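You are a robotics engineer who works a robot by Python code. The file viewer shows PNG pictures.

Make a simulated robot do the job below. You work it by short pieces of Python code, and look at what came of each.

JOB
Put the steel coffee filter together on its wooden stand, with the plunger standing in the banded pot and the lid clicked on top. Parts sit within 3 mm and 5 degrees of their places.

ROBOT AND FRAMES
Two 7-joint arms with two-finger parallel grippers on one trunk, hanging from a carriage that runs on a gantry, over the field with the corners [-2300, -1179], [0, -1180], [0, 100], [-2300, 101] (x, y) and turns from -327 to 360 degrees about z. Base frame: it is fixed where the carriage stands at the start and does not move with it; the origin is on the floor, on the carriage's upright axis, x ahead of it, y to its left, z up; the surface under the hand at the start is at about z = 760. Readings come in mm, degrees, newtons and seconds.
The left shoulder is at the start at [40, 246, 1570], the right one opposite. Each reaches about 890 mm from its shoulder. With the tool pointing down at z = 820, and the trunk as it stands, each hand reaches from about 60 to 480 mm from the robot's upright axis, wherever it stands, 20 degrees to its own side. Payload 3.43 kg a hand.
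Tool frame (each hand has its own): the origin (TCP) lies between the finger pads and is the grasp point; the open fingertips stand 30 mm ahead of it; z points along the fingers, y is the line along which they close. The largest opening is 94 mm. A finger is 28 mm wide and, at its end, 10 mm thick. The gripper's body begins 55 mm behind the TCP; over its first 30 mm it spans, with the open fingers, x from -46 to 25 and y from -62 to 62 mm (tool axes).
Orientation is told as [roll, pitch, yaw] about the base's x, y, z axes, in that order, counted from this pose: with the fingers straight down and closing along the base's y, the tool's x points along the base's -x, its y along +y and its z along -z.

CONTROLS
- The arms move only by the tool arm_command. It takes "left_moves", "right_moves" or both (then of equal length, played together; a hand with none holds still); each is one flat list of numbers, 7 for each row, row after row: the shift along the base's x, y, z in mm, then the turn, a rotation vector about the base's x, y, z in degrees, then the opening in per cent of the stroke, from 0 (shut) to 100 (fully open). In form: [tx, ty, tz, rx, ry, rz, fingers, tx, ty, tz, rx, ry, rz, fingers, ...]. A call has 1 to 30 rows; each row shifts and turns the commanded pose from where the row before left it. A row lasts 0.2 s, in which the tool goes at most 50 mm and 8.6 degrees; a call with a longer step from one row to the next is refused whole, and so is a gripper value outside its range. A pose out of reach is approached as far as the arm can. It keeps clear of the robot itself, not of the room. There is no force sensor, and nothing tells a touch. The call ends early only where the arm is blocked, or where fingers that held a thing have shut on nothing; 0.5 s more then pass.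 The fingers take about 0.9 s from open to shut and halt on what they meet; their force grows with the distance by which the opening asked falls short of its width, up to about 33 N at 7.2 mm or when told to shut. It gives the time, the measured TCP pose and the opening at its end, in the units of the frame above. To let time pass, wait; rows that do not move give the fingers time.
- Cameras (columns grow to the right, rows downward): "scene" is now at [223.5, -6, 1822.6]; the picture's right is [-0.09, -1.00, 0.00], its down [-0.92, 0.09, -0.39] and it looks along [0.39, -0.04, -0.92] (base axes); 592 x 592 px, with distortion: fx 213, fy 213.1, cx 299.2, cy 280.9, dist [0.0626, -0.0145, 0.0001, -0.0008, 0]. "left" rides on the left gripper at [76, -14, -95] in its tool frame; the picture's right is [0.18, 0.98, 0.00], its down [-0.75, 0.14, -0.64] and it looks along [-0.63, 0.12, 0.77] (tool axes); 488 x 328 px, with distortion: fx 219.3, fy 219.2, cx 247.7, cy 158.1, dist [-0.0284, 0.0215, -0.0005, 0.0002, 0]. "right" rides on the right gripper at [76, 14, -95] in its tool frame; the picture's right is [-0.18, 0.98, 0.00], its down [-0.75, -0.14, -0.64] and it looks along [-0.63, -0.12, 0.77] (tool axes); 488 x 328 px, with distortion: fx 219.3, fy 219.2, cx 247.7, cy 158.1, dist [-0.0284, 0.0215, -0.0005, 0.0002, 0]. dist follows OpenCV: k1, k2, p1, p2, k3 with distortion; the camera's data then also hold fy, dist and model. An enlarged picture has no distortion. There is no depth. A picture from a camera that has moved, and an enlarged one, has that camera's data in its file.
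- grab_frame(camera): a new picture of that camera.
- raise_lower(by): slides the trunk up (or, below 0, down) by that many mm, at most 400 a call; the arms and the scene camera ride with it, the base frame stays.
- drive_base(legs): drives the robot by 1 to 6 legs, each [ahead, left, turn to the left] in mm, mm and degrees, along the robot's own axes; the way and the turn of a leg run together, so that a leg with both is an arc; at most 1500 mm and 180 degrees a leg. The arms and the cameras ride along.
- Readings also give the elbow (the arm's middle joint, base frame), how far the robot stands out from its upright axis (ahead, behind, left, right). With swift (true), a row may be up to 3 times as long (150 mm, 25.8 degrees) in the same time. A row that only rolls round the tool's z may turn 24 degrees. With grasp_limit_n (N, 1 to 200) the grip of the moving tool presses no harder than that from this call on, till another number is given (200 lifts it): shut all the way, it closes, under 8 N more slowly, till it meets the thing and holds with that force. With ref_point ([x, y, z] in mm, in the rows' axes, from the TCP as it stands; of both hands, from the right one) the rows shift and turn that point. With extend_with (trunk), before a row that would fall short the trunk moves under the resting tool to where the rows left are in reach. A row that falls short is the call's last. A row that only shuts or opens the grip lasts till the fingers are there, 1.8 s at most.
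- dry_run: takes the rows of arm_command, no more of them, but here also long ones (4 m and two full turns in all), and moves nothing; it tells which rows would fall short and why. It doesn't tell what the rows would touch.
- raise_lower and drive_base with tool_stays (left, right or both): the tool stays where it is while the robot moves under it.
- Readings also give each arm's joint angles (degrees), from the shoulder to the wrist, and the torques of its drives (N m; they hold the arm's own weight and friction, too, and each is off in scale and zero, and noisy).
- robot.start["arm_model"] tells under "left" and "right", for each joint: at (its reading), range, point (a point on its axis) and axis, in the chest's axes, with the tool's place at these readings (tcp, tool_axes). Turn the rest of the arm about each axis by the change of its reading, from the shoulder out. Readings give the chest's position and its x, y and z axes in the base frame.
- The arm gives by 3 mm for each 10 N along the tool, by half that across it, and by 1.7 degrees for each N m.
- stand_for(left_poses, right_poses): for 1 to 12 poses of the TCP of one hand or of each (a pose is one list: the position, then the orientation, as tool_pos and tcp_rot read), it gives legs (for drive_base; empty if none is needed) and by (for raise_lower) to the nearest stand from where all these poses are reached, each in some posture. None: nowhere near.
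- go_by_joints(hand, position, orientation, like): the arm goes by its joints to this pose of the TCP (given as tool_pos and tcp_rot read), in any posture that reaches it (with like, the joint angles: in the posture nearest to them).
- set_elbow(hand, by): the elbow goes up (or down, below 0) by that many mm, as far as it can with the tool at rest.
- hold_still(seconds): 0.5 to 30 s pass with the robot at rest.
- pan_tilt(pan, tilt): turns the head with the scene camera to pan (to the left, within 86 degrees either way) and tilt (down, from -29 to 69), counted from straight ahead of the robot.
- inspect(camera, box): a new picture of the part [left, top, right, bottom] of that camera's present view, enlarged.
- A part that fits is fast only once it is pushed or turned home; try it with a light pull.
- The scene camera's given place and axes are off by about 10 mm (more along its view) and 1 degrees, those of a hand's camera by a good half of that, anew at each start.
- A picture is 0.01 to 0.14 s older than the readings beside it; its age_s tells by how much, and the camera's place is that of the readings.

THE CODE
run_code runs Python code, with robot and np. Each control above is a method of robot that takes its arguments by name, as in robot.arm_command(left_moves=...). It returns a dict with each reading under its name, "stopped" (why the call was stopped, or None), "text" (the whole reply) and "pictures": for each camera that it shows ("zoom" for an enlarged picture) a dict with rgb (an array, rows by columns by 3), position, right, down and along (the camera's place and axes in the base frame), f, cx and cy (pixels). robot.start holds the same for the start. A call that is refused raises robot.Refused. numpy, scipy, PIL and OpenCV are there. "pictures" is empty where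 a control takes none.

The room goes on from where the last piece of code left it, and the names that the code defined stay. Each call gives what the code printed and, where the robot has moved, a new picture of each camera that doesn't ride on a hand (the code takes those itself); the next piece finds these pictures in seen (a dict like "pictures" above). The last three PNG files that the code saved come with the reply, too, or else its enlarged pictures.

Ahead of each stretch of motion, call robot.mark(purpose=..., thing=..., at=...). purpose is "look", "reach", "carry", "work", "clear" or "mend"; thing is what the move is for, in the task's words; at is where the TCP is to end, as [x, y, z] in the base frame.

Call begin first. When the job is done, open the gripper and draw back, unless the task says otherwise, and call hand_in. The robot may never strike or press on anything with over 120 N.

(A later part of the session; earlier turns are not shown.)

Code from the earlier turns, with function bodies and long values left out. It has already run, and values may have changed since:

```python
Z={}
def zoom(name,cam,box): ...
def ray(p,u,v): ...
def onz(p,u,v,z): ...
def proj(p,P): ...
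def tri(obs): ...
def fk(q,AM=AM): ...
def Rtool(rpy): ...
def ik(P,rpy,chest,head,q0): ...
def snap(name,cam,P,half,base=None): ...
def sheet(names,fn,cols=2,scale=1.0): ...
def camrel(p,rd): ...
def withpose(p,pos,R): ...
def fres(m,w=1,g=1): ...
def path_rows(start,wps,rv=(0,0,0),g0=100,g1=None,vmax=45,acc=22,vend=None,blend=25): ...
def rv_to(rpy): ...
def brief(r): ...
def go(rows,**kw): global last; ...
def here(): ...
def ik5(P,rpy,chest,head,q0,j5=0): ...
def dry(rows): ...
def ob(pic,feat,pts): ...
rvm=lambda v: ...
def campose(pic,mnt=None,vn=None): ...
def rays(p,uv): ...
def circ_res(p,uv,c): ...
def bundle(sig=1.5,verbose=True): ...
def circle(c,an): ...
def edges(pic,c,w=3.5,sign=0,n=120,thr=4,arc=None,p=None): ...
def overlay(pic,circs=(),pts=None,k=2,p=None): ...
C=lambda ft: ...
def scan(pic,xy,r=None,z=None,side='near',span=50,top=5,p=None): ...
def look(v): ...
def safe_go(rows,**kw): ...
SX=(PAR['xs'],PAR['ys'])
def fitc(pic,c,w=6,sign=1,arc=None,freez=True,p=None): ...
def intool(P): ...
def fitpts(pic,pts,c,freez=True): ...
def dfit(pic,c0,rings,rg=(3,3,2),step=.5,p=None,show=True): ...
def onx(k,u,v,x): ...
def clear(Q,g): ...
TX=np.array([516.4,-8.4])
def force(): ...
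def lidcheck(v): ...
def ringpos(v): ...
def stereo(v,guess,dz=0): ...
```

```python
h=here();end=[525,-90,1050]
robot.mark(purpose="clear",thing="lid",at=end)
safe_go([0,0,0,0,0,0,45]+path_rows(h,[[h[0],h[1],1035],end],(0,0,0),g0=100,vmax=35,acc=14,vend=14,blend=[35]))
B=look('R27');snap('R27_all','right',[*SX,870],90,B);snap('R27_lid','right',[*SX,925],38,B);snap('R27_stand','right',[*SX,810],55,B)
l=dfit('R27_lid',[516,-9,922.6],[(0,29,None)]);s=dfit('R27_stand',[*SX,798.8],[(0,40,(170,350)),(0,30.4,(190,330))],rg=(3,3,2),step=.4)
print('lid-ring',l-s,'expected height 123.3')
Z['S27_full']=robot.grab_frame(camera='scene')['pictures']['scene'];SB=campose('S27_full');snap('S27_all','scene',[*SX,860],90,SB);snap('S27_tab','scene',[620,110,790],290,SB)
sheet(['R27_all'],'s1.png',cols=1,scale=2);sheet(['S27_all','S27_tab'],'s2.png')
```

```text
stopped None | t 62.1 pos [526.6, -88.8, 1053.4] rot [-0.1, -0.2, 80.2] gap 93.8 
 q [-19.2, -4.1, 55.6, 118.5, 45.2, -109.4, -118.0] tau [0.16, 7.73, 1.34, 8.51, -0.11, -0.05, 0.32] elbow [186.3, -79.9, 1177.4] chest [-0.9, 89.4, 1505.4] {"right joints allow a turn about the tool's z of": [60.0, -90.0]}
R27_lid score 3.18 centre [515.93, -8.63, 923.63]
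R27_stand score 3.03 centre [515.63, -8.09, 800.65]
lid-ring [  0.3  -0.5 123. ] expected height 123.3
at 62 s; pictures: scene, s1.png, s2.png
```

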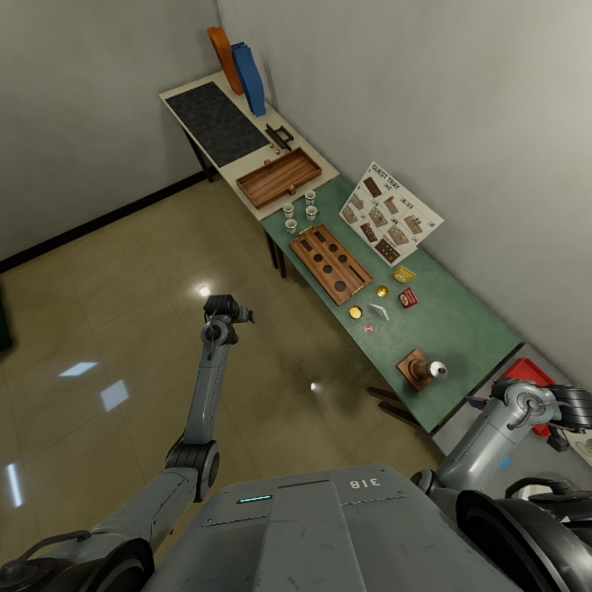

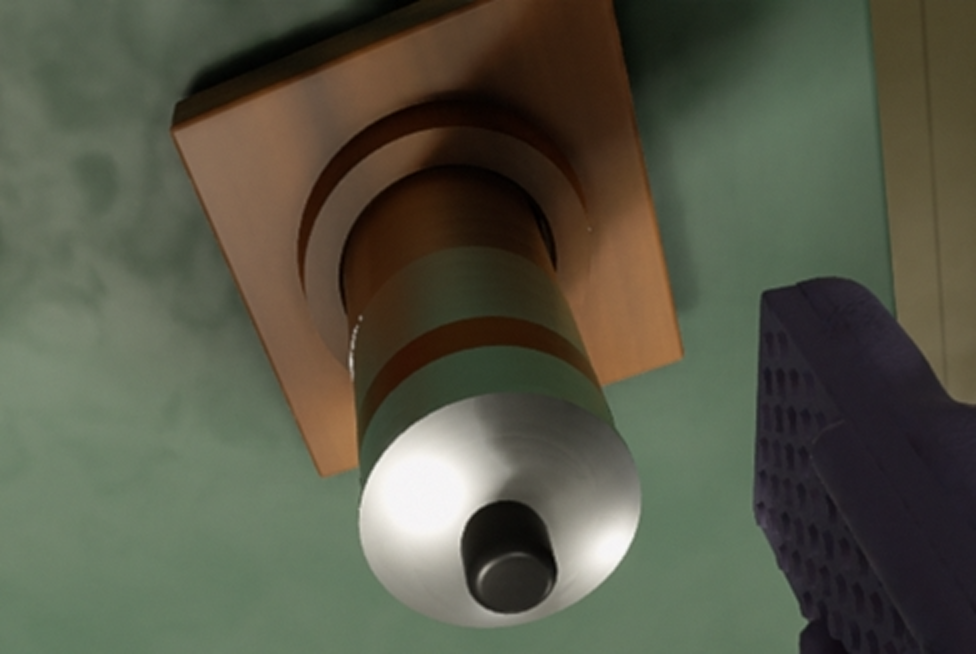

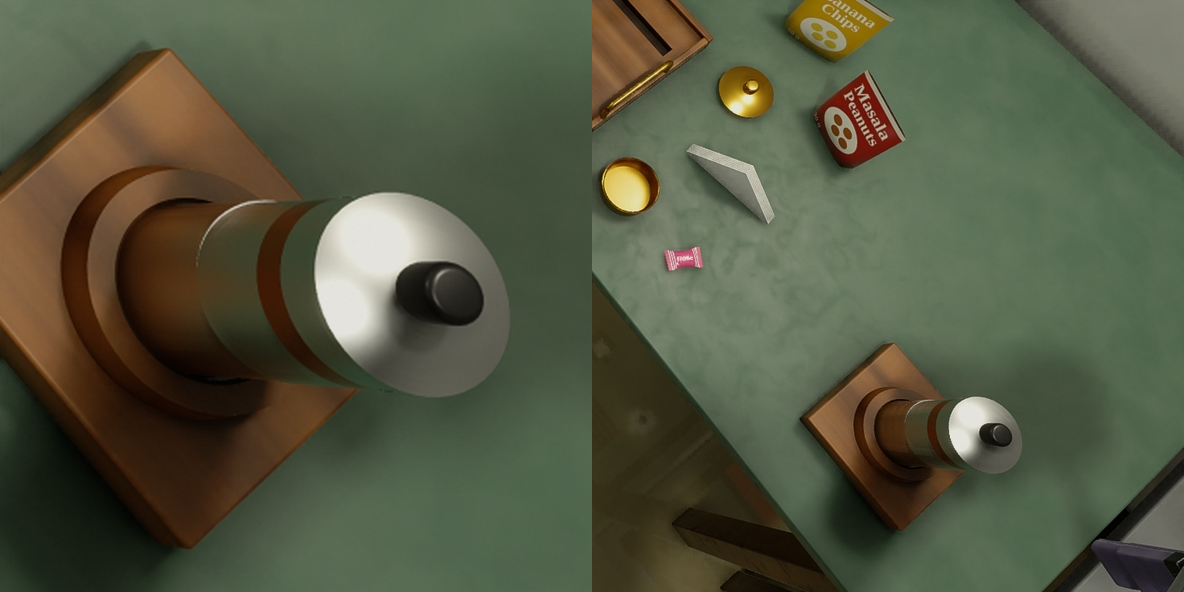

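Request:
hand_in()

```text
Handed in.
```

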